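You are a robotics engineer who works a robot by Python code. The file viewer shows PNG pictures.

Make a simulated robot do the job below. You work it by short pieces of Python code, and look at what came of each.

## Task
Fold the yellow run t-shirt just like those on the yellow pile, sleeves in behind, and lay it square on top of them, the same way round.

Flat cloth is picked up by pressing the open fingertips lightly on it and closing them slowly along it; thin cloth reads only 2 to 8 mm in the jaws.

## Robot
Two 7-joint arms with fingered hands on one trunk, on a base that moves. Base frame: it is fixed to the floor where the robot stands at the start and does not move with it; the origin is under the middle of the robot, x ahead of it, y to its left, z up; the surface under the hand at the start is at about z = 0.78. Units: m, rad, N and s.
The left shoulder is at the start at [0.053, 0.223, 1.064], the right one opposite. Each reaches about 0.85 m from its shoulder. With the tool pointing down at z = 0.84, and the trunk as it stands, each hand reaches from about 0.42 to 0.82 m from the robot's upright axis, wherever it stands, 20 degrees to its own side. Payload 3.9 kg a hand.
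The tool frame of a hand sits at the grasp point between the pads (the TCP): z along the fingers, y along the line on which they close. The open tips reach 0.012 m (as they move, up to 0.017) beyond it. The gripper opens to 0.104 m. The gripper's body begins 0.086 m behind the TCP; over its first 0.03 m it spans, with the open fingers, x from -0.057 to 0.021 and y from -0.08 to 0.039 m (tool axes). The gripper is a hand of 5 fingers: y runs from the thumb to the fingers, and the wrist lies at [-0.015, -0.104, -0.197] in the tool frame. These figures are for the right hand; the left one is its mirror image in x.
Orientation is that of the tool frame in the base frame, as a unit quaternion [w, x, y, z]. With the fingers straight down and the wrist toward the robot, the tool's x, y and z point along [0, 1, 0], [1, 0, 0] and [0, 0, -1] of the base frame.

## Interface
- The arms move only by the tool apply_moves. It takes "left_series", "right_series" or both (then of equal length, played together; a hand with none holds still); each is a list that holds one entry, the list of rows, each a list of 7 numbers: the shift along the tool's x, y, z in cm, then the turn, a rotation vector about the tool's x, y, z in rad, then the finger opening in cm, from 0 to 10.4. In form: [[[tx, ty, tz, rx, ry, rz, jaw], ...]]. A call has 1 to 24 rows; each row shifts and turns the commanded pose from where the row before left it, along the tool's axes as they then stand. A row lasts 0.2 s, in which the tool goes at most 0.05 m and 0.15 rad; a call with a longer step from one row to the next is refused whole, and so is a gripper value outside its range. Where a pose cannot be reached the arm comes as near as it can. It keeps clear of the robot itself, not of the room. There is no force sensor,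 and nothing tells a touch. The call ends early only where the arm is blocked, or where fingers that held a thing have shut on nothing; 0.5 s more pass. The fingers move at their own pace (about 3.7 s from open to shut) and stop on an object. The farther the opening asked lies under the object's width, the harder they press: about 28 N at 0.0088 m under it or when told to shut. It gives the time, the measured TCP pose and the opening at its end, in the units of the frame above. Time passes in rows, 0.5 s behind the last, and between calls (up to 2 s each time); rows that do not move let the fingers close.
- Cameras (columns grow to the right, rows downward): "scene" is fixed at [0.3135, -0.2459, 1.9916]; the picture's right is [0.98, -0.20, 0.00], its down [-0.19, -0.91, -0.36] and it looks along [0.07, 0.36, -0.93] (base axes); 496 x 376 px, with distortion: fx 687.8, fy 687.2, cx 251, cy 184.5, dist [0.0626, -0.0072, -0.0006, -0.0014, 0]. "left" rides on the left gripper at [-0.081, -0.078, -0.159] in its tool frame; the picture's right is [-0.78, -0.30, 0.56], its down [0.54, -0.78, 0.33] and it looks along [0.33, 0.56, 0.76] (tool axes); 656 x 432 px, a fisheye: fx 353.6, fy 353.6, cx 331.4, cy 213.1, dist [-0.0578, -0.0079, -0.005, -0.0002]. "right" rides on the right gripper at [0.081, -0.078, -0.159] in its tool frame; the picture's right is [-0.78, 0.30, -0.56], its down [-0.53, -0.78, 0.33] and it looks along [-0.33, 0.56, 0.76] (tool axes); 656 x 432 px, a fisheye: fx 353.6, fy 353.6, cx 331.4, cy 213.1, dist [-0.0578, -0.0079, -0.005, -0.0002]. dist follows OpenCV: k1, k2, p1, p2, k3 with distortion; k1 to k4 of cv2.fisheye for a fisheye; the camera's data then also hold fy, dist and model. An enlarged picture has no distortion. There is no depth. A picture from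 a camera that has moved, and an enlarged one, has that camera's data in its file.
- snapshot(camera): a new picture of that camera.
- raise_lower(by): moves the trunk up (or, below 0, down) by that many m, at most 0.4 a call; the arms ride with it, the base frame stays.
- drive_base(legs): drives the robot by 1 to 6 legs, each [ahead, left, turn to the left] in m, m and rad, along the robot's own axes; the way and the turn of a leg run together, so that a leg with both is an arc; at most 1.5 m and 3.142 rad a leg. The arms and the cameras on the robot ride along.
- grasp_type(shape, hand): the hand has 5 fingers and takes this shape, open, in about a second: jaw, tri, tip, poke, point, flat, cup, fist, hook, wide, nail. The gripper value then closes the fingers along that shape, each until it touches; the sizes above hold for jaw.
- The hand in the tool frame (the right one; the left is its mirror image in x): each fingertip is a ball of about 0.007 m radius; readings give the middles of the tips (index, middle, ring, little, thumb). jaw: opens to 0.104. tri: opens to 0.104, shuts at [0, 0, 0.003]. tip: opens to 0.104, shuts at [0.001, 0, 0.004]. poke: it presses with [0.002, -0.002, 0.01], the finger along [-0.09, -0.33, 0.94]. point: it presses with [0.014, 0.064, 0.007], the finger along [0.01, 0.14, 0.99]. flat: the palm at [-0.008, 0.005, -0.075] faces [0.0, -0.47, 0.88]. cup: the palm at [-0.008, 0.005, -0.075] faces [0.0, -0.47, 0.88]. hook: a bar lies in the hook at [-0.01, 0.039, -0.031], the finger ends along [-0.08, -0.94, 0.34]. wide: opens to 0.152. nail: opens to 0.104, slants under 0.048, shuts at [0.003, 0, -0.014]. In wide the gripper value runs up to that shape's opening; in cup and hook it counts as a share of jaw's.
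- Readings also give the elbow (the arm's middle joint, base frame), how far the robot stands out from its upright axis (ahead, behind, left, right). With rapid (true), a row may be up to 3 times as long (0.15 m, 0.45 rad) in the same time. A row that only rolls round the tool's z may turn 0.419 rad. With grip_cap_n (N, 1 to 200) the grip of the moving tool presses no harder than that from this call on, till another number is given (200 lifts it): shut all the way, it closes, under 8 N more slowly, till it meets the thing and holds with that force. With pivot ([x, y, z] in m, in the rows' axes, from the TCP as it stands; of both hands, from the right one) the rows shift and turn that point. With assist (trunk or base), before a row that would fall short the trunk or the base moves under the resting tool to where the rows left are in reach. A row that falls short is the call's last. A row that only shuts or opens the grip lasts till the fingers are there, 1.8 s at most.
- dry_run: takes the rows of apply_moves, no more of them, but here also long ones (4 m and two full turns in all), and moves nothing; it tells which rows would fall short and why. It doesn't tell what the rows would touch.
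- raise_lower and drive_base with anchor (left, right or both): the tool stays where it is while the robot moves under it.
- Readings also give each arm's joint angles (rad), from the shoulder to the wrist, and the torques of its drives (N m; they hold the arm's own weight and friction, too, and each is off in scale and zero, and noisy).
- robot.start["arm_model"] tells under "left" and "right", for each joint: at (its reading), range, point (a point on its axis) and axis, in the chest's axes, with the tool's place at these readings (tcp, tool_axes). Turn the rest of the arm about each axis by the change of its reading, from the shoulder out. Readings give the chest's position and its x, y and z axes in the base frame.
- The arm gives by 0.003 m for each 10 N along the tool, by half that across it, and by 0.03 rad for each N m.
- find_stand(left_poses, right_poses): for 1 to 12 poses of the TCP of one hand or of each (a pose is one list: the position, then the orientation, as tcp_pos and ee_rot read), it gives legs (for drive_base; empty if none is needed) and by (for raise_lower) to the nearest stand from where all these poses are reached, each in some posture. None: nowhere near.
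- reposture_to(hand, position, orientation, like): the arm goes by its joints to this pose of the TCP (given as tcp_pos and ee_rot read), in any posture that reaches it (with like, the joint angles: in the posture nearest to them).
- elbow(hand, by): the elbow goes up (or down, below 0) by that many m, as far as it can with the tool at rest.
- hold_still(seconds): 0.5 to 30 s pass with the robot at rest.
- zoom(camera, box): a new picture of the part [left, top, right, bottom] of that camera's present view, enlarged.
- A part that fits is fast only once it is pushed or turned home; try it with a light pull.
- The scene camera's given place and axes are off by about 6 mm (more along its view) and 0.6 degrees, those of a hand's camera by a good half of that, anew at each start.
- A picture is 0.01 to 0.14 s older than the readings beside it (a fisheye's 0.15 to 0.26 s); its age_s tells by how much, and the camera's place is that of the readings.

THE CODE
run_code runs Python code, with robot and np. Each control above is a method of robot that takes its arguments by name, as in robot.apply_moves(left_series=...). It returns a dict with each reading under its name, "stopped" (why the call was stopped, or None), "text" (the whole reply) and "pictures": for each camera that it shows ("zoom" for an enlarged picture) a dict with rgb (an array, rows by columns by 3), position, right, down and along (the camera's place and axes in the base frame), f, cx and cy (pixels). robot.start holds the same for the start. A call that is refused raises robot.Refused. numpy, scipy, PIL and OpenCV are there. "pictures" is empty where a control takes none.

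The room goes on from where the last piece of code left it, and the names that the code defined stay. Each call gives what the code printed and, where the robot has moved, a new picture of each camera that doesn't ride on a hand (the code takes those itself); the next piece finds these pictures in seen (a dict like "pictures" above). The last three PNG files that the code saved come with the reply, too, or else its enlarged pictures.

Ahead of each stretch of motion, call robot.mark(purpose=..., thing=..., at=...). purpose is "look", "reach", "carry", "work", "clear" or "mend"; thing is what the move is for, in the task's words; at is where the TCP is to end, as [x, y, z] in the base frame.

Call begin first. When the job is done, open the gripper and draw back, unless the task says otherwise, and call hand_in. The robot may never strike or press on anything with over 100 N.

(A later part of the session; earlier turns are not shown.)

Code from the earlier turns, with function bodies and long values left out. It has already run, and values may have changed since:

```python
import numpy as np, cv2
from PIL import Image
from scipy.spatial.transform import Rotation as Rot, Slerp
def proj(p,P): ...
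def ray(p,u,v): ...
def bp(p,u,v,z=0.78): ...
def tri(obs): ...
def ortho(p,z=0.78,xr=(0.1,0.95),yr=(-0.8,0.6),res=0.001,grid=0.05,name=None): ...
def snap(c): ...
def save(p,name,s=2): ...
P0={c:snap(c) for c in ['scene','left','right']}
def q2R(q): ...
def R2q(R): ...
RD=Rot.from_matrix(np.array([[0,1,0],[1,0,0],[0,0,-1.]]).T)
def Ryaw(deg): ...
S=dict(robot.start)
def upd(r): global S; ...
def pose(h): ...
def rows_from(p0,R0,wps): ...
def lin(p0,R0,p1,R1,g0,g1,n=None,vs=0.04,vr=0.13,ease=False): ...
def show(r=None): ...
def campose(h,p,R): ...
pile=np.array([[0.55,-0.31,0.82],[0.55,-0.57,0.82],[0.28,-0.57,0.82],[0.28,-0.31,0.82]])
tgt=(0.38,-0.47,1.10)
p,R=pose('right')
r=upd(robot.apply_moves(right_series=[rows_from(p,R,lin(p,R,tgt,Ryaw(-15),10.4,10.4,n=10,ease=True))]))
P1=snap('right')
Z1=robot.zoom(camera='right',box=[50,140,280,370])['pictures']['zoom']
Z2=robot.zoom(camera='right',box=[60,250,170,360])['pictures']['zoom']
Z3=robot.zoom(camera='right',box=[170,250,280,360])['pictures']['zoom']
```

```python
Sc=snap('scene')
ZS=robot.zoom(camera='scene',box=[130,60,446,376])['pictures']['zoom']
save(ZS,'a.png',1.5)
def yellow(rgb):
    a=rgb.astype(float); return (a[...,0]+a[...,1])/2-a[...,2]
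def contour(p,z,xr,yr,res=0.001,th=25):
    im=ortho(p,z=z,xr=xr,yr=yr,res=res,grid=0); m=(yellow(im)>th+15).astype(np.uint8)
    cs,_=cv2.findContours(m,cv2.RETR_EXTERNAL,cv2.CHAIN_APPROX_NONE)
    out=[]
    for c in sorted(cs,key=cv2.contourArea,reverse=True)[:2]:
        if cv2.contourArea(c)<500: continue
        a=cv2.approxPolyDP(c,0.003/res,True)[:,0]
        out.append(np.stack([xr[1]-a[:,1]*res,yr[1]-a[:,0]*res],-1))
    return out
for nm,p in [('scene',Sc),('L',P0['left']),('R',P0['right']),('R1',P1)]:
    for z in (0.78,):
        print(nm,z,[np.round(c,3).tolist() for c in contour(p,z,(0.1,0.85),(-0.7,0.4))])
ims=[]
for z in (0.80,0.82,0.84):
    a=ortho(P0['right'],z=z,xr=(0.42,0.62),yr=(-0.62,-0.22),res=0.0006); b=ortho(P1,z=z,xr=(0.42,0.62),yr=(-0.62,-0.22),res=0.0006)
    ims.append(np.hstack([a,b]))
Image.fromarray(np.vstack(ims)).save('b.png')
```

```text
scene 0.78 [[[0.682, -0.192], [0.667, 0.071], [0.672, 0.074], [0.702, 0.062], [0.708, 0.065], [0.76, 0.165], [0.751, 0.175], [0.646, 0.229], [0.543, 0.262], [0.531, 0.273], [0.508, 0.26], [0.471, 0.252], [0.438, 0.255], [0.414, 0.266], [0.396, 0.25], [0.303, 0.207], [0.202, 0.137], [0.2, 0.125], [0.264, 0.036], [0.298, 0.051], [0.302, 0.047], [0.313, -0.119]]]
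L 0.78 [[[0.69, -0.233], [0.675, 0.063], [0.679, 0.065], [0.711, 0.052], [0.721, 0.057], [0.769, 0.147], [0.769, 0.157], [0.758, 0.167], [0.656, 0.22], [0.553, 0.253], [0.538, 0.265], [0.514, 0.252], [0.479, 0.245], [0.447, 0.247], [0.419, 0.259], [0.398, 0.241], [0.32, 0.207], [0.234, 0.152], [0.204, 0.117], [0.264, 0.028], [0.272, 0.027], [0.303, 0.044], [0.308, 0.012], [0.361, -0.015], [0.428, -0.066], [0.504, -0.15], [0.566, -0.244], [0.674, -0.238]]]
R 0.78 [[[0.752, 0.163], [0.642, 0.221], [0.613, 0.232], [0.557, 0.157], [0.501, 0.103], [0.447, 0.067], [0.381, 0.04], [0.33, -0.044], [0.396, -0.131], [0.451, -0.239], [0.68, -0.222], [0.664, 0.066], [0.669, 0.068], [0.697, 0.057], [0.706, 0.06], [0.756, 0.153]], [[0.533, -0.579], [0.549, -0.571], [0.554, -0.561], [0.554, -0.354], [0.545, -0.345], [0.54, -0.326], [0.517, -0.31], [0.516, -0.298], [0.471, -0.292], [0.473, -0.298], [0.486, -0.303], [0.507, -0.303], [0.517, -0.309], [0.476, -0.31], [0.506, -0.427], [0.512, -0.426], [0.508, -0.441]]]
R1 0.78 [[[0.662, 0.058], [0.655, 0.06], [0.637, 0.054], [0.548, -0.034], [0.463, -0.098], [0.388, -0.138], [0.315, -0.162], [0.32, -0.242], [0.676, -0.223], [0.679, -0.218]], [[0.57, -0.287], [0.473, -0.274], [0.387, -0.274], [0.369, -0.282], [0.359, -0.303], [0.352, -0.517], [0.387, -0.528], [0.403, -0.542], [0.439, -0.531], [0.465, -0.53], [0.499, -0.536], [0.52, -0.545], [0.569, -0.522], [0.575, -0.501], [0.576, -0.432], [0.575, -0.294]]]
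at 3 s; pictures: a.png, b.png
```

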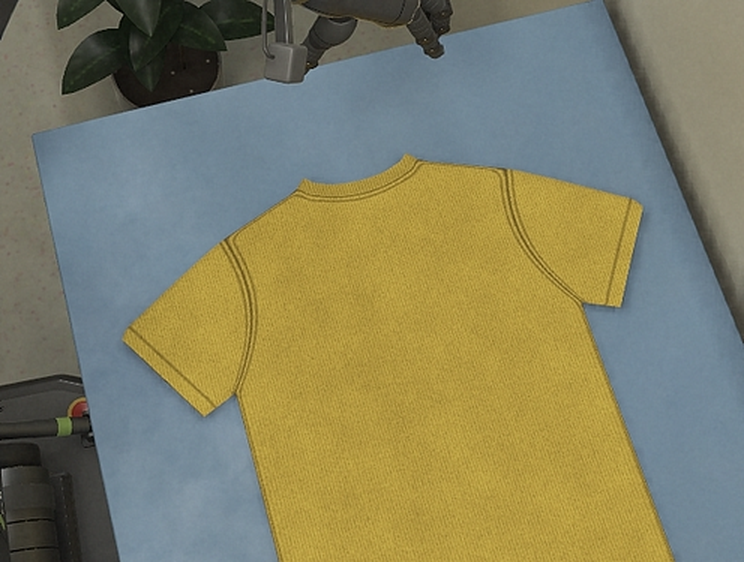

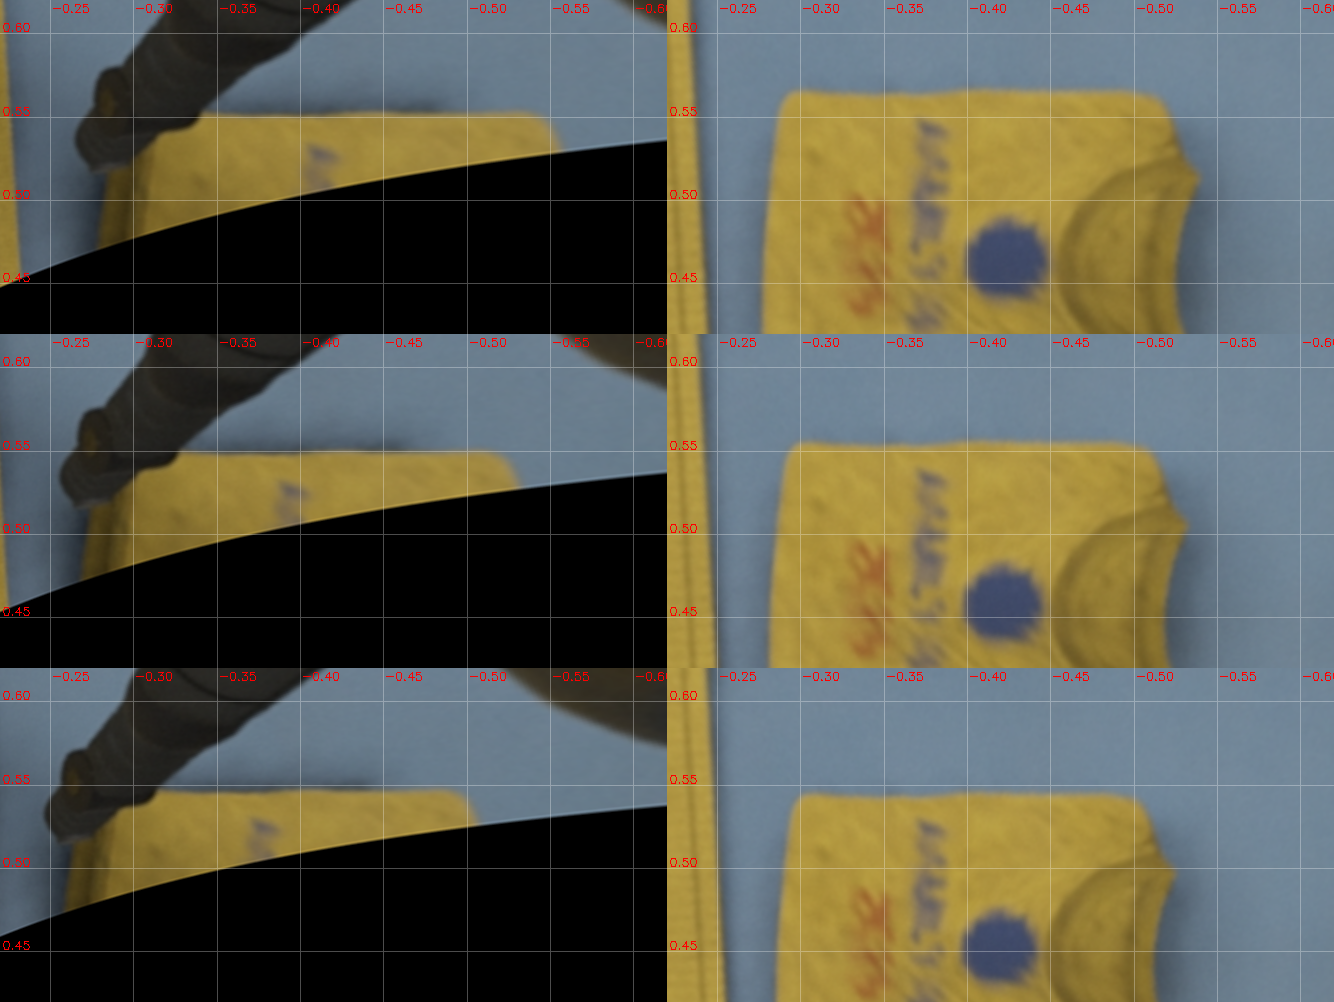

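```python
from scipy.optimize import least_squares
from scipy.ndimage import map_coordinates, gaussian_filter
def adj(p,w,t=np.zeros(3)):
    c=dict(p); B=np.stack([p['right'],p['down'],p['along']],1); U,_,Vt=np.linalg.svd(B); B=U@Vt
    B2=B@Rot.from_rotvec(w).as_matrix(); c['right'],c['down'],c['along']=B2.T; c['position']=p['position']+B@t; return c
def edgepts(p,A,B,z=0.78,w=0.016,n=14):
    Y=gaussian_filter(yellow(p['rgb']),0.6); A=np.array(A);B=np.array(B); d=(B-A)/np.linalg.norm(B-A); nn=np.array([-d[1],d[0]]); out=[]
    ts=np.linspace(-w,w,81); H,W=Y.shape
    for s in np.linspace(0.15,0.85,n):
        Q=A+(B-A)*s+ts[:,None]*nn; uv=proj(p,np.c_[Q,np.full(81,z)])
        if (uv[:,0]<2).any() or (uv[:,0]>W-3).any() or (uv[:,1]<2).any() or (uv[:,1]>H-3).any(): continue
        val=map_coordinates(Y,[uv[:,1],uv[:,0]],order=1)
        if val[0]<val[-1]: val=val[::-1]; uv=uv[::-1]
        if not(val[0]>50 and val[-1]<-10): continue
        th=0.35*val[0]+0.65*val[-1]; i=np.where(val<th)[0][0]; f=(val[i-1]-th)/(val[i-1]-val[i]); out.append(uv[i-1]+(uv[i]-uv[i-1])*f)
    return out
C={'hemF':(0.682,-0.226),'pitF':(0.667,0.068),'sbF':(0.706,0.058),'stF':(0.761,0.160),'shF':(0.628,0.232),'hemN':(0.321,-0.245),'pitN':(0.302,0.048),'sbN':(0.265,0.032),'stN':(0.198,0.128),'shN':(0.318,0.212)}
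E=[('hemF','pitF'),('sbF','stF'),('stF','shF'),('hemN','pitN'),('sbN','stN'),('stN','shN'),('hemF','hemN')]
views=[('scene',Sc),('left',P0['left']),('right',P0['right']),('right',P1)]
OB=[(i,e,edgepts(p,C[e[0]],C[e[1]])) for i,(c,p) in enumerate(views) for e in E]
print([(i,e,len(o)) for i,e,o in OB if o])
names=list(C); cams=['scene','left','right']
def unpack(x): return dict(zip(names,x[:20].reshape(-1,2))),x[20],{c:x[21+6*i:27+6*i] for i,c in enumerate(cams)}
def res(x):
    Cn,z,off=unpack(x); r=[]
    for i,e,o in OB:
        c,p=views[i]; pa=adj(p,off[c][:3],off[c][3:]); A,B=Cn[e[0]],Cn[e[1]]; d=(B-A)/np.linalg.norm(B-A)
        for uv in o:
            X=bp(pa,uv[0],uv[1],z)[:2]-A; r.append((d[0]*X[1]-d[1]*X[0])/0.002)
    for c in cams:
        k=1 if c=='scene' else 0.55
        r+=list(off[c][:3]/(np.radians(0.4)*k))+list(off[c][3:]/(0.004*k))
    for n_ in names: r+=list((Cn[n_]-C[n_])/0.03)
    r.append((z-0.782)/0.01)
    return np.array(r)
x0=np.r_[np.array([C[n] for n in names]).ravel(),0.782,np.zeros(18)]
sol=least_squares(res,x0,loss='soft_l1'); Cn,zc,OFF=unpack(sol.x)
print({k:np.round(v,4).tolist() for k,v in Cn.items()},zc,{k:(np.round(np.degrees(v[:3]),2),np.round(v[3:],4)) for k,v in OFF.items()},np.std(sol.fun))
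print('z sd',np.sqrt(np.linalg.inv(sol.jac.T@sol.jac)[20,20]))
```

```text
[(0, ('hemF', 'pitF'), 14), (0, ('sbF', 'stF'), 14), (0, ('stF', 'shF'), 14), (0, ('hemN', 'pitN'), 8), (0, ('sbN', 'stN'), 14), (0, ('stN', 'shN'), 14), (1, ('hemF', 'pitF'), 14), (1, ('sbF', 'stF'), 5), (1, ('stF', 'shF'), 14), (1, ('sbN', 'stN'), 1), (1, ('stN', 'shN'), 4), (2, ('hemF', 'pitF'), 14), (2, ('sbF', 'stF'), 14), (2, ('stF', 'shF'), 14), (2, ('hemF', 'hemN'), 9), (3, ('hemF', 'pitF'), 14), (3, ('hemN', 'pitN'), 3), (3, ('hemF', 'hemN'), 14)]
{'hemF': [0.6839, -0.2254], 'pitF': [0.6668, 0.068], 'sbF': [0.7079, 0.057], 'stF': [0.7649, 0.1619], 'shF': [0.628, 0.2319], 'hemN': [0.3209, -0.247], 'pitN': [0.3006, 0.0479], 'sbN': [0.2627, 0.0303], 'stN': [0.1935, 0.1271], 'shN': [0.318, 0.2119]} 0.7836939956489927 {'scene': (array([-0.19,  0.07,  0.07]), array([ 0.0004,  0.0008, -0.0003])), 'left': (array([-0.29,  0.07,  0.06]), array([0.0016, 0.0027, 0.001 ])), 'right': (array([0.13, 0.02, 0.11]), array([ 0.0018, -0.0017, -0.001 ]))} 0.18962902084924288
z sd 0.002677483687725712
at 3 s; pictures: none, as the robot has not moved
```

```python
def cal(c,p): return adj(p,OFF[c][:3],OFF[c][3:])
def snapc(c): return cal(c,snap(c))
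a=ortho(cal('right',Z1),z=0.835,xr=(0.30,0.60),yr=(-0.58,-0.24),res=0.0004,grid=0.02,name='a.png')
print([np.round(c,3).tolist() for c in contour(cal('right',Z1),0.835,(0.3,0.6),(-0.58,-0.265))])
ang=np.arctan2(0.059,0.998)
U=np.array([np.sin(ang),-np.cos(ang),0]); V=np.array([np.cos(ang),np.sin(ang),0])
Hc=np.r_[(Cn['hemF']+Cn['hemN'])/2,0]
def sv(P):
    d=np.r_[P[:2],0]-Hc; return np.round([-d@U,d@V],4)   # s: from the hem towards the collar
def W(s,v,z): return Hc-s*U+v*V+np.array([0,0,z])
for k in Cn: print(k,sv(Cn[k]))
print([sv(q).tolist() for q in contour(cal('scene',Sc),0.784,(0.1,0.85),(-0.7,0.4))[0]])
def Rh(yaw,tilt=0,roll=0):
    # tilt>0: fingers point ahead (along tool y)
    return Ryaw(yaw)*Rot.from_euler('x',-tilt,degrees=True)*Rot.from_euler('y',roll,degrees=True)
print(Rh(0,30).apply([0,0,1]))
def dry(h,wps):
    p,R=pose(h); t=robot.dry_run(**{h+'_series':[rows_from(p,R,[(a,b,4.) for a,b in wps])]})['text']; return t
yw=np.degrees(ang)
print(dry('left',[(W(0.335,0.23,0.86),Rh(yw)),(W(0.335,0.23,0.795),Rh(yw)),(W(0.335,0.1,0.93),Rh(yw,15)),(W(0.335,-0.05,0.80),Rh(yw,30))]))
print(dry('right',[(W(0.04,0.16,0.86),Rh(yw)),(W(0.04,0.16,0.795),Rh(yw)),(W(0.04,0.1,0.86),Rh(yw,15)),(W(0.04,0.02,0.80),Rh(yw,30))]))
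print(dry('left',[(W(0.335,-0.23,0.86),Rh(yw)),(W(0.335,-0.23,0.795),Rh(yw))]))
print(dry('right',[(W(0.04,-0.16,0.86),Rh(yw)),(W(0.04,-0.16,0.795),Rh(yw))]))
```

```text
[[[0.547, -0.298], [0.45, -0.285], [0.383, -0.285], [0.364, -0.295], [0.357, -0.31], [0.35, -0.503], [0.384, -0.513], [0.396, -0.525], [0.424, -0.516], [0.451, -0.514], [0.481, -0.519], [0.5, -0.528], [0.546, -0.505], [0.55, -0.49], [0.551, -0.418]]]
hemF [1.000e-04 1.818e-01]
pitF [0.294  0.1821]
sbF [0.2806 0.2224]
stF [0.382  0.2856]
shF [0.4599 0.153 ]
hemN [-1.000e-04 -1.818e-01]
pitN [ 0.2955 -0.1847]
sbN [ 0.2802 -0.2236]
stN [ 0.3809 -0.2869]
shN [ 0.4582 -0.1576]
[[0.0276, 0.1806], [0.289, 0.181], [0.2927, 0.1862], [0.2802, 0.2125], [0.2816, 0.2216], [0.3725, 0.2781], [0.3815, 0.2776], [0.389, 0.27], [0.4479, 0.1704], [0.487, 0.0695], [0.4987, 0.0581], [0.4854, 0.0283], [0.482, 0.0011], [0.4861, -0.0338], [0.4986, -0.0591], [0.4828, -0.08], [0.4453, -0.1754], [0.3842, -0.2762], [0.3724, -0.2799], [0.2787, -0.2203], [0.2906, -0.1836], [0.1232, -0.1824]]
[ 0.5        0.        -0.8660254]
every row is in reach
left fingertips at the last pose, as now bent (base frame): [[0.484, 0.093, 0.827], [0.485, 0.11, 0.827], [0.483, 0.127, 0.831], [0.47, 0.142, 0.846], [0.383, 0.094, 0.769]]
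right hand would fall short: row 4 (row 4: joint 5 at its end (1 is at the shoulder); short by 0.045 m and 0.122 rad; another posture of the arm reaches the last pose; with assist the robot looks for a place from which the rows are in reach)
right fingertips at the last pose, as now bent (base frame): [[0.57, -0.187, 0.825], [0.572, -0.203, 0.825], [0.571, -0.221, 0.828], [0.561, -0.236, 0.844], [0.469, -0.199, 0.768]]
left hand would fall short: row 1, 2 (row 1: joint 4 at its end (1 is at the shoulder); short by 0.178 m and 0.017 rad; the last pose is in reach with the trunk moved by 0.1 m; with assist the robot looks for a place from which the rows are in reach)
left fingertips at the last pose, as now bent (base frame): [[0.311, 0.083, 0.792], [0.311, 0.1, 0.791], [0.311, 0.117, 0.795], [0.307, 0.132, 0.814], [0.194, 0.083, 0.793]]
right hand would fall short: row 1, 2 (row 1: joint 4 at its end (1 is at the shoulder); short by 0.14 m and 0.122 rad; the last pose is in reach with the trunk moved by 0.05 m; with assist the robot looks for a place from which the rows are in reach)
right fingertips at the last pose, as now bent (base frame): [[0.397, -0.197, 0.791], [0.399, -0.214, 0.79], [0.4, -0.231, 0.794], [0.398, -0.246, 0.813], [0.28, -0.21, 0.793]]
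at 3 s; pictures: scene, a.png
```

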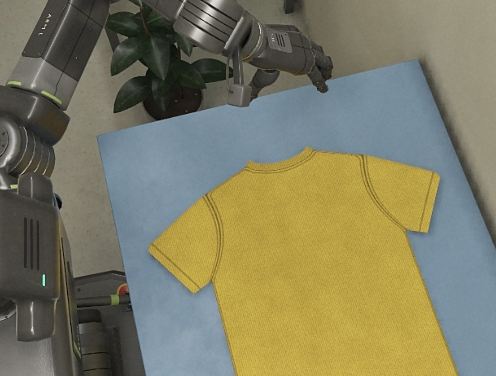

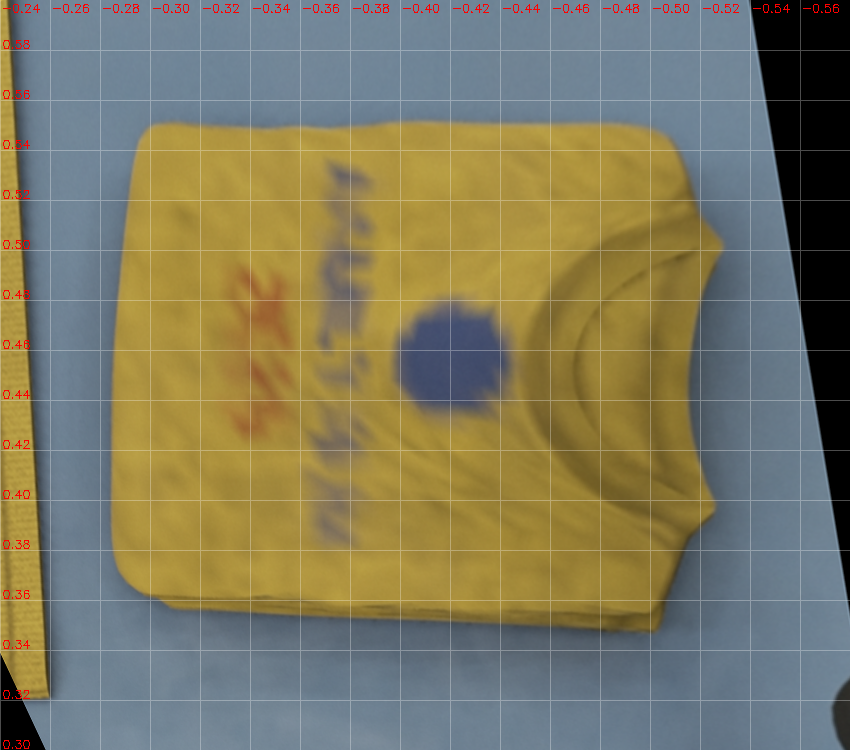

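```python
AM=robot.start['arm_model']
def fk(h,q,chest=None):
    m=AM[h]; R=Rot.identity(); t=np.zeros(3); pts=[]
    for i in range(7):
        a=np.array(m['axis'][i]); a=a/np.linalg.norm(a); c=np.array(m['point'][i]); pts.append(R.apply(c)+t)
        Ri=Rot.from_rotvec(a*(q[i]-m['at'][i])); t=t+R.apply(c-Ri.apply(c)); R=R*Ri
    cp,ca=chest or (np.array(S['chest position']),np.array(S['chest axes']))
    Rc=Rot.from_matrix(ca.T)
    return cp+Rc.apply(R.apply(m['tcp'])+t), Rc*R*Rot.from_matrix(np.array(m['tool_axes']).T), cp+Rc.apply(np.array(pts))
print(fk('right',S['right_joint angles'])[0],S['right_tcp_pos'])
def short(t): return t.split('\n')[0][:260]
for yaw,tilt in [(3,20),(3,25),(3,30),(12,30),(20,30),(12,40),(-10,30)]:
    print(yaw,tilt,short(dry('right',[(W(0.028,0.16,0.86),Rh(yw)),(W(0.028,0.16,0.795),Rh(yw)),(W(0.028,0.1,0.85),Rh((yw+yaw)/2,tilt/2)),(W(0.028,0.045,0.805),Rh(yaw,tilt))])))
for yaw,tilt in [(3,20),(3,30),(3,40),(-10,30),(15,30)]:
    print('L',yaw,tilt,short(dry('left',[(W(0.352,0.24,0.86),Rh(yw)),(W(0.352,0.24,0.795),Rh(yw)),(W(0.352,0.1,0.92),Rh((yw+yaw)/2,tilt/2)),(W(0.352,-0.035,0.805),Rh(yaw,tilt))])))
```

```text
[ 0.37695387 -0.4712448   1.10184709] [0.3792, -0.4708, 1.1006]
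3 20 every row is in reach
3 25 right hand would fall short: row 4 (row 4: joint 5 at its end (1 is at the shoulder); short by 0.016 m and 0.052 rad; another posture of the arm reaches the last pose; with assist the robot looks for a place from which the rows are in reach)
3 30 right hand would fall short: row 4 (row 4: joint 5 at its end (1 is at the shoulder); short by 0.031 m and 0.122 rad; another posture of the arm reaches the last pose; with assist the robot looks for a place from which the rows are in reach)
12 30 every row is in reach
20 30 every row is in reach
12 40 every row is in reach
-10 30 right hand would fall short: row 4 (row 4: joint 5 at its end (1 is at the shoulder); short by 0.033 m and 0.14 rad; another posture of the arm reaches the last pose; with assist the robot looks for a place from which the rows are in reach)
L 3 20 every row is in reach
L 3 30 every row is in reach
L 3 40 every row is in reach
L -10 30 every row is in reach
L 15 30 every row is in reach
at 3 s; pictures: scene
```

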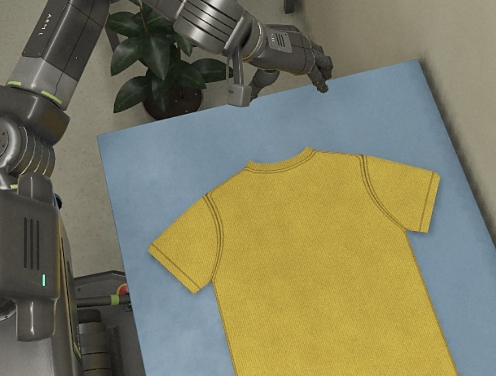

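```python
def bez(p0,R0,pc,p1,R1,g0,g1,n,gfrac=1.0):
    p0,pc,p1=[np.array(a,float) for a in (p0,pc,p1)]; w=(R0.inv()*R1).as_rotvec(); out=[]
    tt=np.linspace(0,1,200)[:,None]; B=(1-tt)**2*p0+2*tt*(1-tt)*pc+tt**2*p1
    L=np.r_[0,np.cumsum(np.linalg.norm(np.diff(B,axis=0),axis=1))]; L/=max(L[-1],1e-9)
    for i in range(1,n+1):
        s0=i/n; s=0.4*s0+0.6*(3*s0*s0-2*s0**3)
        P=np.array([np.interp(s,L,B[:,k]) for k in range(3)]) if L[-1]>0 else p1
        out.append((P,R0*Rot.from_rotvec(w*s),g0+(g1-g0)*min(1,s0/gfrac)))
    return out
CMD={h:pose(h) for h in ['left','right']}
def both(wl=None,wr=None,dryrun=False,base='meas',**kw):
    a={}
    for h,w in (('left',wl),('right',wr)):
        if w is not None:
            p,R=pose(h) if base=='meas' else CMD[h]
            a[h+'_series']=[rows_from(p,R,w)]
    if dryrun: return robot.dry_run(**a)['text']
    r=upd(robot.apply_moves(**a,**kw))
    for h,w in (('left',wl),('right',wr)):
        if w is not None: CMD[h]=(np.array(w[-1][0]),w[-1][1])
    return r
def tips(h):
    p,R=pose(h); return p+R.apply(np.array(S[h+'_fingertips']))
gL,gR=3.4,3.0
RL=Rh(yw-15); RR=Rh(yw+3)
tL=W(0.355,0.235,0.83); tR=W(0.028,0.158,0.83)
pl,Rl=pose('left'); pr,Rr=pose('right')
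wl=bez(pl,Rl,tL+[0,0,0.13],tL,RL,10.4,gL,16,0.85); wr=bez(pr,Rr,tR+[0,0,0.16],tR,RR,10.4,gR,16,0.85)
t=both(wl,wr,dryrun=True); print(t)
if t.startswith('every'):
    robot.mark(purpose='reach',thing='far sleeve and far hem corner of the yellow run t-shirt',at=[float(a) for a in tL])
    r=both(wl,wr); show(r)
    for h in ['left','right']: print(h,S[h+'_fingertips'],np.round(tips(h),4).tolist())
    PL2=snapc('left'); PR2=snapc('right'); save(PL2,'a.png'); save(PR2,'b.png')
```

```text
every row is in reach
left fingertips at the last pose, as now bent (base frame): [[0.771, 0.115, 0.829], [0.776, 0.132, 0.828], [0.78, 0.148, 0.832], [0.78, 0.163, 0.851], [0.658, 0.145, 0.829]]
right fingertips at the last pose, as now bent (base frame): [[0.714, -0.187, 0.825], [0.717, -0.204, 0.824], [0.719, -0.221, 0.828], [0.719, -0.236, 0.847], [0.598, -0.206, 0.827]]
t 7.6 stopped None
left [0.7162 0.1328 0.8311] [0.    0.774 0.633 0.002] w 0.0349 q [1.573, 0.405, -1.386, 1.065, 1.08, -1.031, 0.522] tau [18.67, 0.44, 6.46, 1.35, -0.38, 0.66, -0.02] elb [0.359, 0.334, 1.021]
right [ 0.6572 -0.1989  0.8279] [ 0.     0.666  0.746 -0.003] w 0.0292 q [1.347, 0.627, -1.079, 1.436, -2.272, 1.244, -2.536] tau [18.54, 1.54, 8.38, 2.13, -0.32, -0.57, -0.09] elb [0.313, -0.401, 0.971]
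base [-0.0008, -0.0016, -0.0] chest [0.0169, -0.0004, 1.0687] trunk [-0.187, 0.204]
left [[-0.006, 0.0238, 0.0043], [0.0119, 0.0235, 0.0038], [0.0272, 0.025, -0.0004], [0.0432, 0.0276, -0.0122], [0.0001, -0.0253, 0.0038]] [[0.7383, 0.1222, 0.8268], [0.7416, 0.1398, 0.8274], [0.7461, 0.1545, 0.8316], [0.7518, 0.1696, 0.8435], [0.6914, 0.1379, 0.8272]]
right [[0.0059, 0.0214, 0.004], [-0.0109, 0.0223, 0.0038], [-0.0265, 0.023, -0.0001], [-0.0426, 0.0249, -0.0126], [0.0, -0.0216, 0.0032]] [[0.6778, -0.1906, 0.8238], [0.6806, -0.2072, 0.824], [0.683, -0.2226, 0.828], [0.6868, -0.2384, 0.8406], [0.6357, -0.2014, 0.8248]]
at 8 s; pictures: scene, a.png, b.png
```

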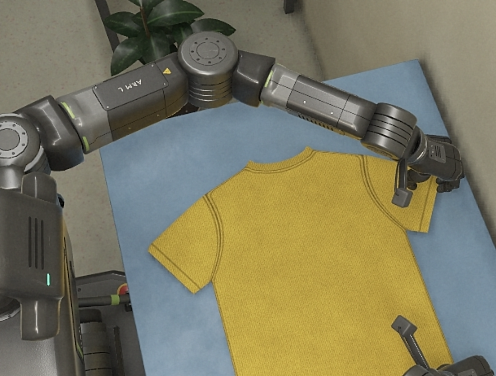

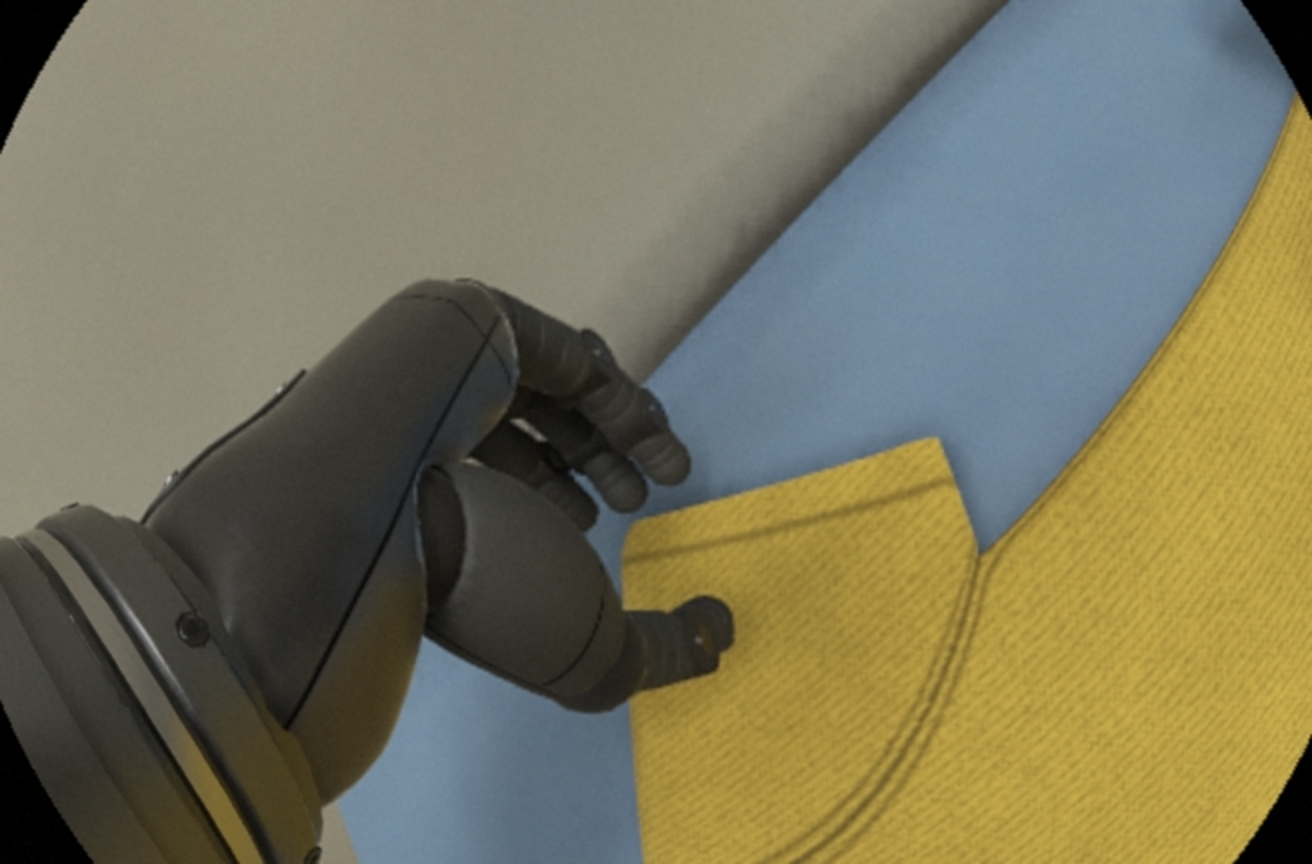

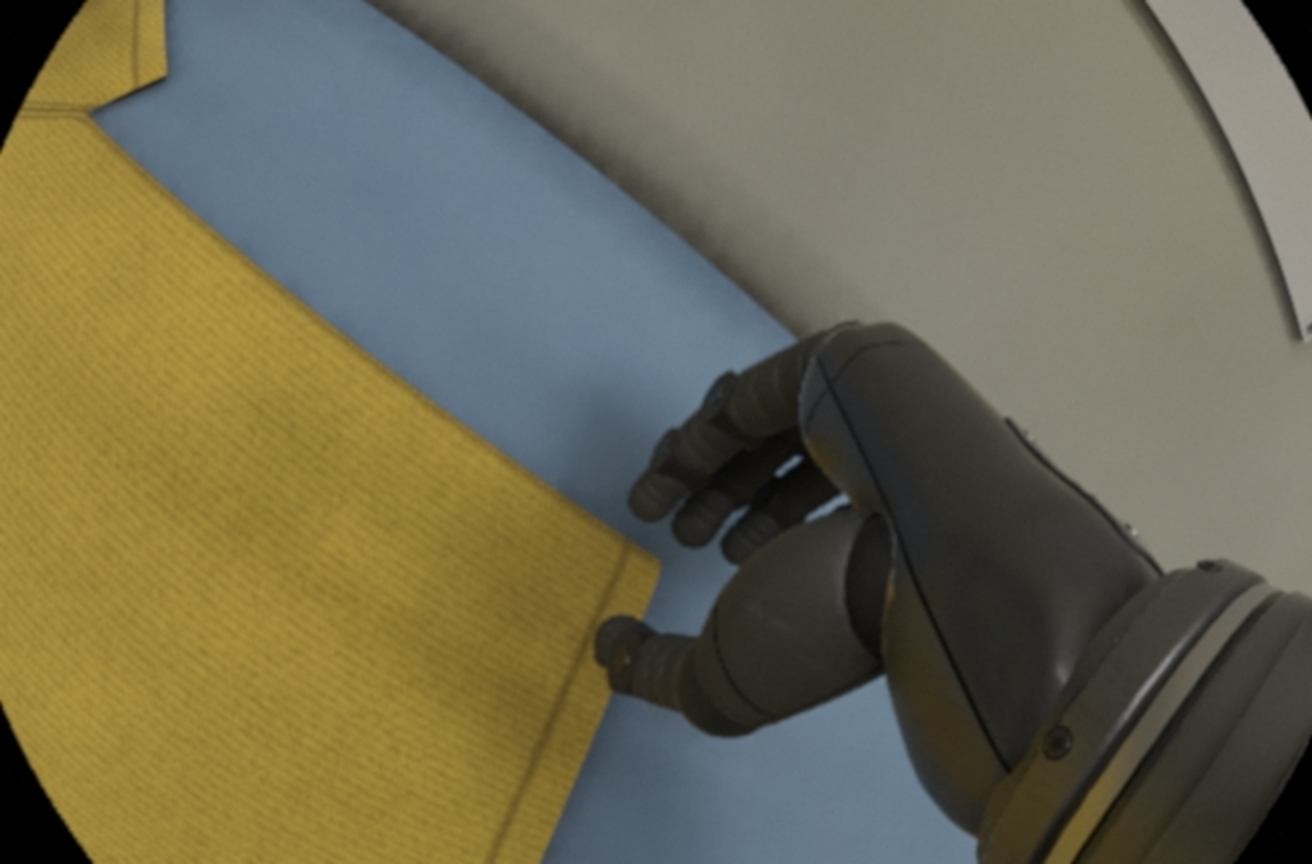

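```python
views+= [('left',snap('left')),('right',snap('right'))]
OB=[(i,e,edgepts(p,Cn[e[0]],Cn[e[1]],z=0.783,w=0.012)) for i,(c,p) in enumerate(views) for e in E]
print([(i,e,len(o)) for i,e,o in OB if o and i>3])
sol=least_squares(res,sol.x,loss='soft_l1'); Cn,zc,OFF=unpack(sol.x)
print({k:np.round(v,4).tolist() for k,v in Cn.items()},zc,{k:(np.round(np.degrees(v[:3]),2),np.round(v[3:],4)) for k,v in OFF.items()},np.std(sol.fun))
print('z sd',np.sqrt(np.linalg.inv(sol.jac.T@sol.jac)[20,20]))
def overlay(c,p,pts,name,s=2,col=(255,0,0)):
    im=np.array(Image.fromarray(p['rgb']).resize((p['rgb'].shape[1]*s,p['rgb'].shape[0]*s),Image.LANCZOS))
    for uv in proj(p,np.array(pts)): cv2.circle(im,(int((uv[0]+.5)*s),int((uv[1]+.5)*s)),4,col,-1)
    if name: Image.fromarray(im).save(name)
    return im
ims=[]
for h,i in (('left',4),('right',5)):
    T=tips(h); D=T[[0,1,2,4]].copy(); D[:,2]=zc
    ims.append(overlay(h,cal(h,views[i][1]),np.vstack([T,D]),None)[350:800,450:1050])
Image.fromarray(np.hstack(ims)).save('a.png')
```

```text
[(4, ('hemF', 'pitF'), 11), (4, ('sbF', 'stF'), 14), (4, ('stF', 'shF'), 7), (5, ('hemF', 'pitF'), 14), (5, ('sbF', 'stF'), 4), (5, ('hemF', 'hemN'), 3)]
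{'hemF': [0.6868, -0.2244], 'pitF': [0.6689, 0.0681], 'sbF': [0.7087, 0.0565], 'stF': [0.7667, 0.1635], 'shF': [0.6288, 0.2335], 'hemN': [0.3229, -0.247], 'pitN': [0.303, 0.0481], 'sbN': [0.2644, 0.0315], 'stN': [0.1956, 0.1272], 'shN': [0.3185, 0.2113]} 0.7838062283543159 {'scene': (array([-0.16,  0.12, -0.08]), array([0.0007, 0.0006, 0.0002])), 'left': (array([-0.51, -0.14, -0.08]), array([0.002 , 0.0009, 0.001 ])), 'right': (array([0.38, 0.12, 0.07]), array([ 0.0014, -0.0025, -0.0009]))} 0.23760289735369491
z sd 0.002363159278200457
at 8 s; pictures: a.png
```

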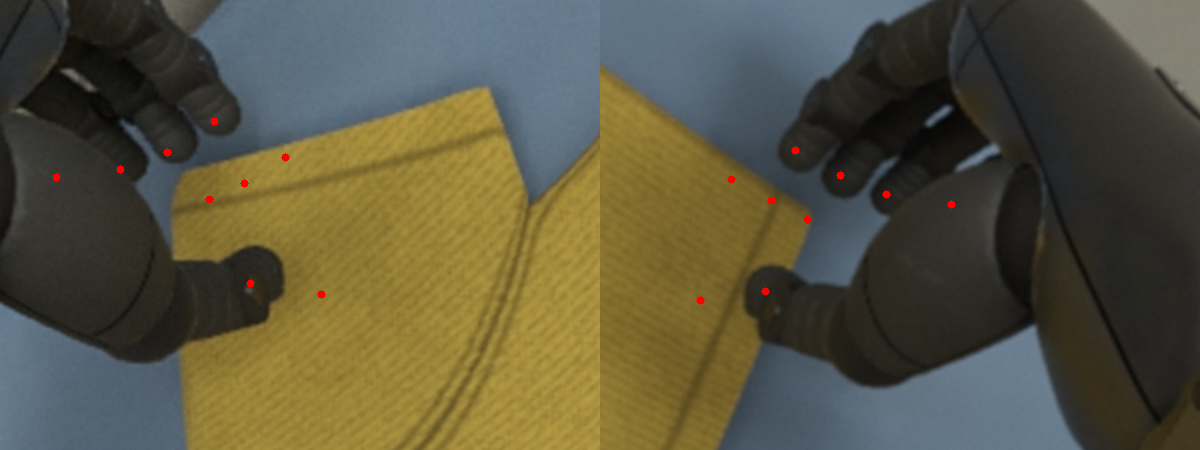

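```python
def goto(h,P,R=None,g=None,n=None,prof=None):
    p,R0=pose(h); R=R or R0; g0=G[h]; g=g0 if g is None else g
    w=(R0.inv()*R).as_rotvec(); prof=prof if prof is not None else np.arange(1,n+1)/n
    return [(p+(np.array(P)-p)*s,R0*Rot.from_rotvec(w*s),g0+(g-g0)*s) for s in prof]
G={'left':gL,'right':gR}
def jac_force(h,dtau):
    q=np.array(S[h+'_joint angles']); p0,R0,_=fk(h,q); J=[]
    for i in range(7):
        d=np.zeros(7); d[i]=1e-4; J.append((fk(h,q+d)[0]-p0)/1e-4)
    J=np.array(J); return J[:,2], np.linalg.lstsq(J,-np.array(dtau),rcond=None)[0]
tau0={h:np.array(S[h+'_joint torques']) for h in G}
pl,_=pose('left'); pr,_=pose('right')
tL=np.array([pl[0]+0.003,pl[1],0.7935]); tR=np.array([pr[0]+0.002,pr[1],0.7935])
prof=[0.3,0.6,0.8,0.92,1.0]
robot.mark(purpose='reach',thing='far sleeve and far hem corner of the yellow run t-shirt',at=[float(a) for a in tL])
r=both(goto('left',tL,prof=prof),goto('right',tR,prof=prof)); show(r)
for h in G: print(h,S[h+'_fingertips'],np.round(tips(h),4).tolist(),jac_force(h,np.array(S[h+'_joint torques'])-tau0[h]))
def handpics(name='a.png',box=None):
    ims=[]
    for h in ['left','right']:
        b=box or ([250,190,450,390] if h=='left' else [210,200,410,400])
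        ims.append(robot.zoom(camera=h,box=b)['pictures']['zoom']['rgb'])
    Image.fromarray(np.hstack(ims)).save(name)
handpics()
```

```text
t 9.0 stopped None
left [0.7197 0.1332 0.7944] [0.001 0.774 0.633 0.002] w 0.0349 q [1.513, 0.384, -1.389, 1.014, 1.049, -0.969, 0.511] tau [18.03, 0.48, 6.14, 1.73, -0.44, 0.66, 0.03] elb [0.358, 0.327, 1.003]
right [ 0.6589 -0.1987  0.7939] [ 0.     0.666  0.746 -0.003] w 0.0292 q [1.299, 0.62, -1.101, 1.408, -2.306, 1.176, -2.529] tau [17.16, 1.15, 8.14, 1.93, -0.41, -0.65, 0.03] elb [0.31, -0.399, 0.958]
base [-0.0008, -0.0016, -0.0] chest [0.0169, -0.0004, 1.0687] trunk [-0.187, 0.204]
left [[-0.006, 0.0238, 0.0043], [0.0119, 0.0235, 0.0038], [0.0272, 0.025, -0.0004], [0.0432, 0.0276, -0.0122], [0.0001, -0.0253, 0.0038]] [[0.7419, 0.1226, 0.7902], [0.7451, 0.1402, 0.7907], [0.7496, 0.1549, 0.795], [0.7553, 0.1701, 0.8068], [0.6949, 0.1383, 0.7905]] (array([ 0.6637024 , -0.01780165,  0.32893842,  0.08655707, -0.02937045,
        0.09722328,  0.00895953]), array([0.94067157, 0.030385  , 0.51656331]))
right [[0.0059, 0.0214, 0.004], [-0.0109, 0.0223, 0.0038], [-0.0265, 0.023, -0.0001], [-0.0426, 0.0249, -0.0126], [0.0, -0.0216, 0.0032]] [[0.6795, -0.1904, 0.7898], [0.6823, -0.207, 0.79], [0.6847, -0.2224, 0.794], [0.6885, -0.2382, 0.8066], [0.6374, -0.2012, 0.7908]] (array([ 0.60335309, -0.01048486,  0.36842287,  0.15353043, -0.04336374,
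       -0.09147863,  0.00885546]), array([-1.31159078, -0.69791455,  2.37748743]))
at 9 s; pictures: scene, a.png
```

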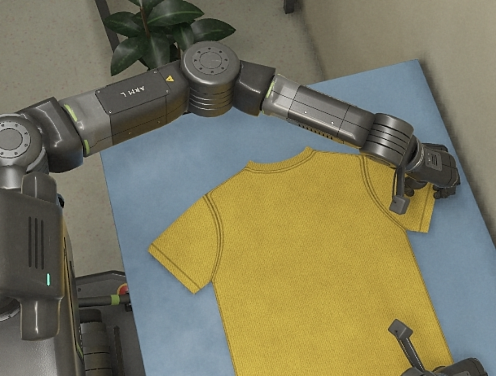

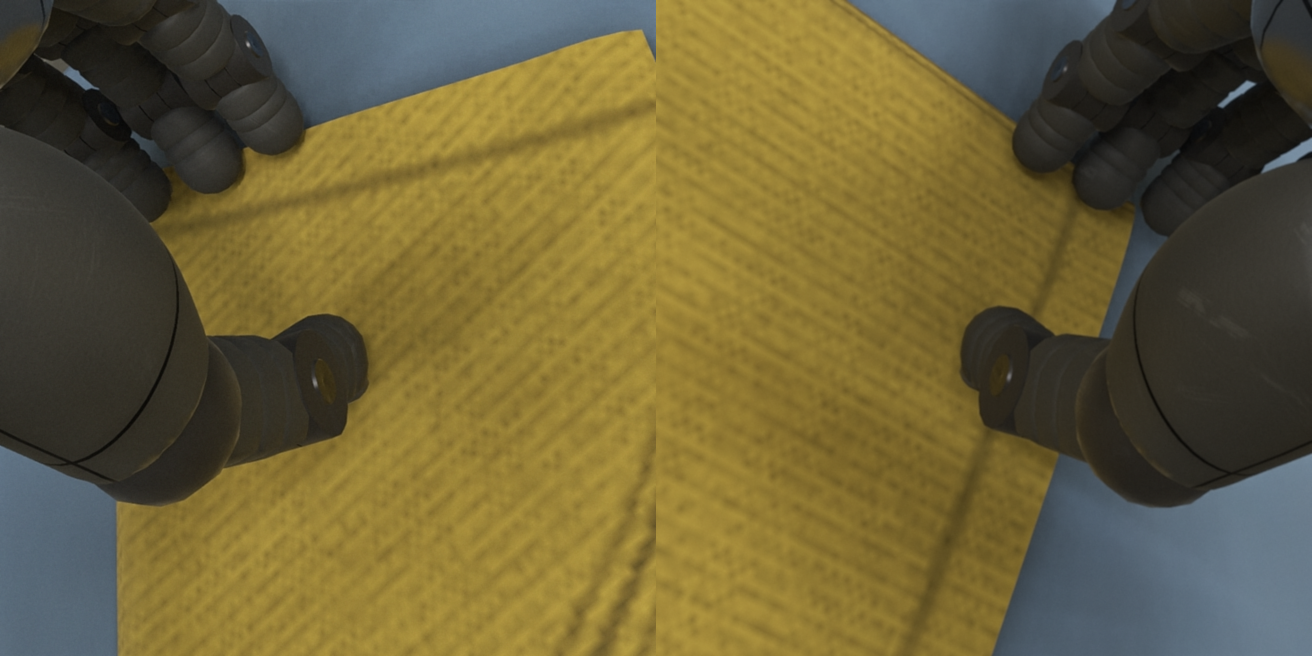

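```python
tau0={h:np.array(S[h+'_joint torques']) for h in G}
r=upd(robot.apply_moves(left_series=[[[0,0,0.33,0,0,0,gL]]],right_series=[[[0,0,0.28,0,0,0,gR]]])); show(r)
for h in G: print(h,S[h+'_fingertips'],np.round(tips(h),4).tolist(),jac_force(h,np.array(S[h+'_joint torques'])-tau0[h])[1])
handpics()
```

```text
t 9.7 stopped None
left [0.7195 0.133  0.7931] [0.002 0.774 0.633 0.003] w 0.0353 q [1.51, 0.38, -1.389, 1.009, 1.047, -0.962, 0.51] tau [16.28, -0.08, 4.79, 1.02, -0.12, 0.34, -0.06] elb [0.358, 0.327, 1.002]
right [ 0.6593 -0.1988  0.7933] [ 0.     0.666  0.746 -0.003] w 0.0288 q [1.297, 0.618, -1.103, 1.401, -2.306, 1.169, -2.531] tau [15.81, 0.24, 6.5, 1.47, -0.24, -0.25, -0.1] elb [0.31, -0.398, 0.958]
base [-0.0008, -0.0016, -0.0] chest [0.0157, -0.0003, 1.0689] trunk [-0.187, 0.204]
left [[-0.006, 0.0238, 0.0043], [0.0119, 0.0235, 0.0038], [0.0272, 0.025, -0.0004], [0.0432, 0.0276, -0.0122], [0.0001, -0.0253, 0.0038]] [[0.7417, 0.1224, 0.789], [0.7449, 0.14, 0.7895], [0.7494, 0.1547, 0.7937], [0.755, 0.1699, 0.8056], [0.6948, 0.1381, 0.7891]] [-1.57609837  0.69165777  3.71193525]
right [[0.0059, 0.0214, 0.004], [-0.0109, 0.0223, 0.0038], [-0.0265, 0.023, -0.0001], [-0.0426, 0.0249, -0.0126], [0.0, -0.0216, 0.0032]] [[0.6799, -0.1905, 0.7892], [0.6827, -0.2071, 0.7894], [0.6851, -0.2225, 0.7934], [0.6889, -0.2383, 0.806], [0.6378, -0.2013, 0.7902]] [-0.95887759 -1.14298985  3.38681647]
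at 10 s; pictures: scene, a.png
```

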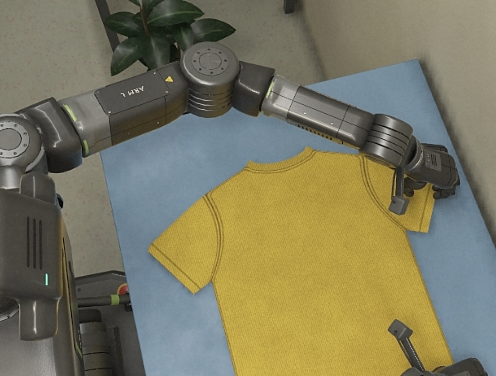

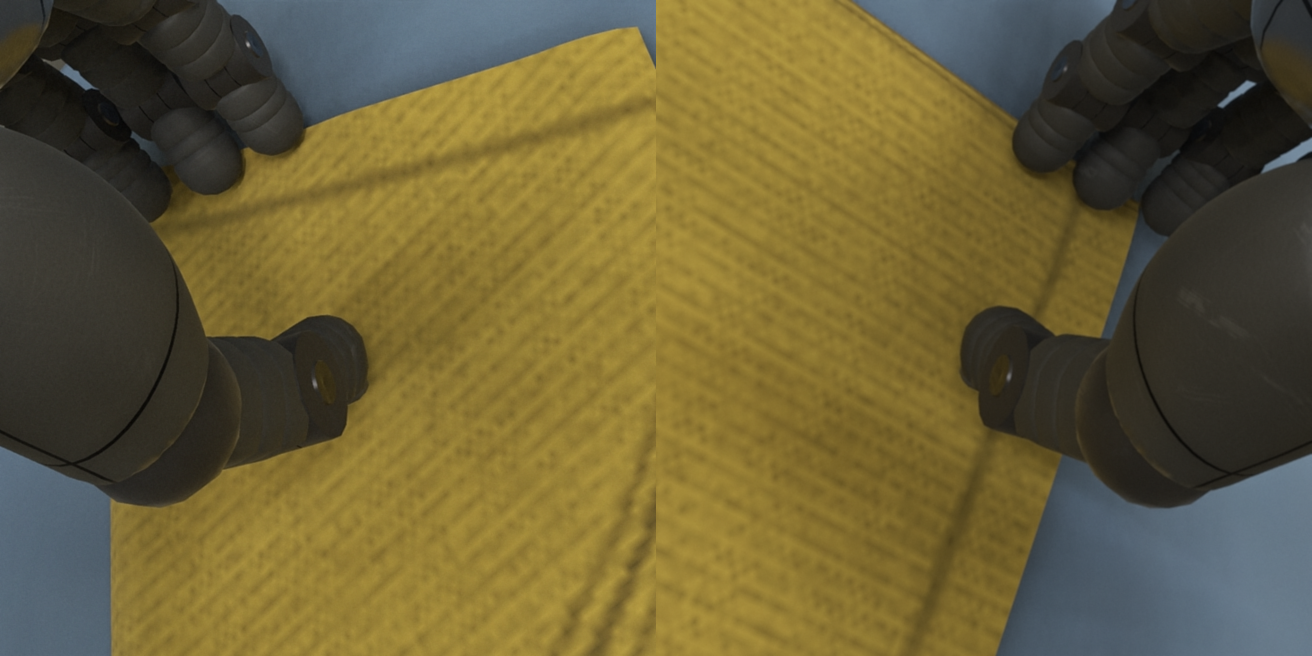

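```python
def pinch_rows(g0,n,anchor,gend=0.5,dz=0.0):
    # anchor: -1 thumb stays, +1 fingers stay, 0 neither
    gs=np.linspace(g0,gend,n+1); rows=[[0,anchor*(gs[i]-gs[i+1])/2,dz/n,0,0,0,float(gs[i+1])] for i in range(n)]
    return rows+[[0,0,0,0,0,0,0.0],[0,0,0,0,0,0,0.0]]
robot.mark(purpose='work',thing='pinch the far edge of the yellow run t-shirt',at=[float(a) for a in pose('left')[0]-0.0145*V])
r=upd(robot.apply_moves(left_series=[pinch_rows(gL,7,-1)],right_series=[pinch_rows(gR,7,-1)])); show(r)
G={'left':0.,'right':0.}
for h in G: print(h,S[h+'_fingertips'],np.round(tips(h),4).tolist(),jac_force(h,np.array(S[h+'_joint torques'])-tau0[h])[1])
handpics()
```

```text
t 12.5 stopped None
left [0.7041 0.1359 0.7926] [0.001 0.774 0.633 0.002] w 0.0058 q [1.511, 0.436, -1.421, 1.115, 1.035, -0.97, 0.576] tau [15.65, 0.52, 5.08, 0.71, -0.29, 0.13, -0.11] elb [0.352, 0.343, 1.004]
right [ 0.6466 -0.1996  0.7927] [ 0.     0.665  0.747 -0.001] w 0.005 q [1.279, 0.649, -1.103, 1.466, -2.314, 1.182, -2.501] tau [15.18, 1.19, 6.62, 1.56, -0.37, -0.21, -0.15] elb [0.303, -0.407, 0.957]
base [-0.0008, -0.0016, -0.0] chest [0.0154, -0.0003, 1.0696] trunk [-0.187, 0.204]
left [[-0.0007, 0.0134, 0.0041], [0.0114, 0.0084, 0.0031], [0.0265, 0.005, -0.0007], [0.0419, 0.0072, -0.0119], [-0.0013, 0.0002, -0.0022]] [[0.7171, 0.1326, 0.7886], [0.7146, 0.1454, 0.7896], [0.7143, 0.1609, 0.7934], [0.7194, 0.1755, 0.8046], [0.704, 0.1346, 0.7948]] [-1.76313878 -0.01348653  4.35514932]
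right [[0.0059, 0.0107, 0.0033], [-0.0112, 0.0083, 0.0034], [-0.0268, 0.0057, -0.0009], [-0.0436, 0.0076, -0.0119], [-0.0007, 0.0008, -0.0014]] [[0.6565, -0.1925, 0.7894], [0.6561, -0.2098, 0.7893], [0.6554, -0.2256, 0.7936], [0.6592, -0.242, 0.8046], [0.6475, -0.2002, 0.7941]] [0.608429   0.07278803 3.2471792 ]
at 12 s; pictures: scene, a.png
```

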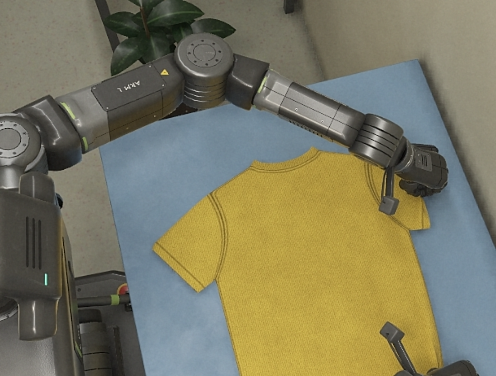

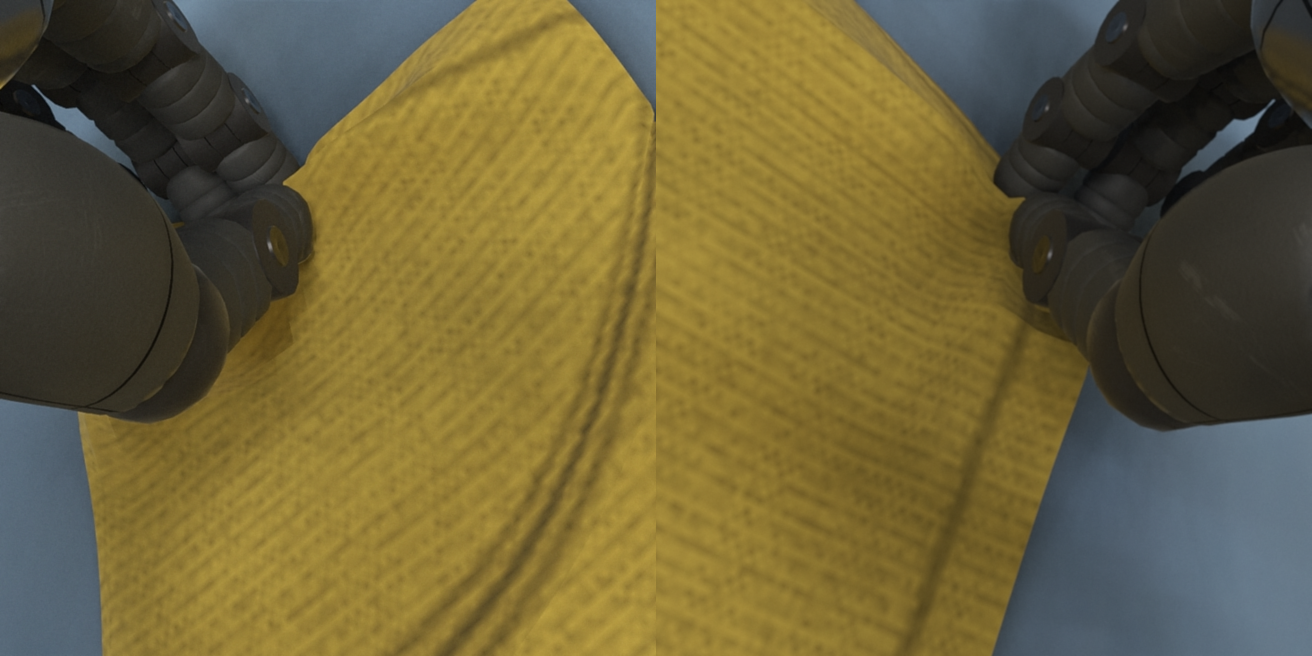

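```python
Sc2=snapc('scene')
print([sv(q).tolist() for q in contour(Sc2,0.784,(0.1,0.85),(-0.7,0.4))[0]])
ortho(Sc2,z=0.784,xr=(0.15,0.85),yr=(-0.3,0.35),res=0.0007,name='a.png')
a=snapc('left'); b=snapc('right'); Image.fromarray(np.hstack([a['rgb'],b['rgb']])).save('b.png')
print(sv(pose('left')[0]),sv(pose('right')[0]))
```

```text
[[0.0506, 0.1639], [0.1618, 0.1815], [0.2914, 0.1912], [0.2901, 0.2301], [0.3399, 0.2351], [0.3492, 0.2316], [0.3507, 0.2227], [0.3739, 0.203], [0.3819, 0.2025], [0.3945, 0.2103], [0.403, 0.2018], [0.3659, 0.1855], [0.3485, 0.1915], [0.3276, 0.1733], [0.3281, 0.1643], [0.342, 0.1501], [0.3917, 0.173], [0.3915, 0.177], [0.368, 0.1676], [0.3727, 0.1729], [0.415, 0.1854], [0.4294, 0.1793], [0.4297, 0.1733], [0.4502, 0.1494], [0.4658, 0.1394], [0.4656, 0.1263], [0.4831, 0.0833], [0.4971, 0.0671], [0.4837, 0.0392], [0.4806, 0.008], [0.4842, -0.0188], [0.4979, -0.0481], [0.4822, -0.07], [0.4485, -0.1602], [0.3837, -0.2672], [0.3738, -0.2698], [0.2791, -0.2103], [0.2923, -0.1784], [0.29, -0.1736], [0.1216, -0.1725], [0.0555, 0.081], [0.0636, 0.0975], [0.1143, 0.0875], [0.1308, 0.0795], [0.1437, 0.0983], [0.1184, 0.1188], [0.104, 0.1089], [0.0514, 0.1179], [0.0424, 0.1334], [0.0509, 0.1429]]
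[0.3596 0.2233] [0.028  0.1461]
at 12 s; pictures: a.png, b.png
```

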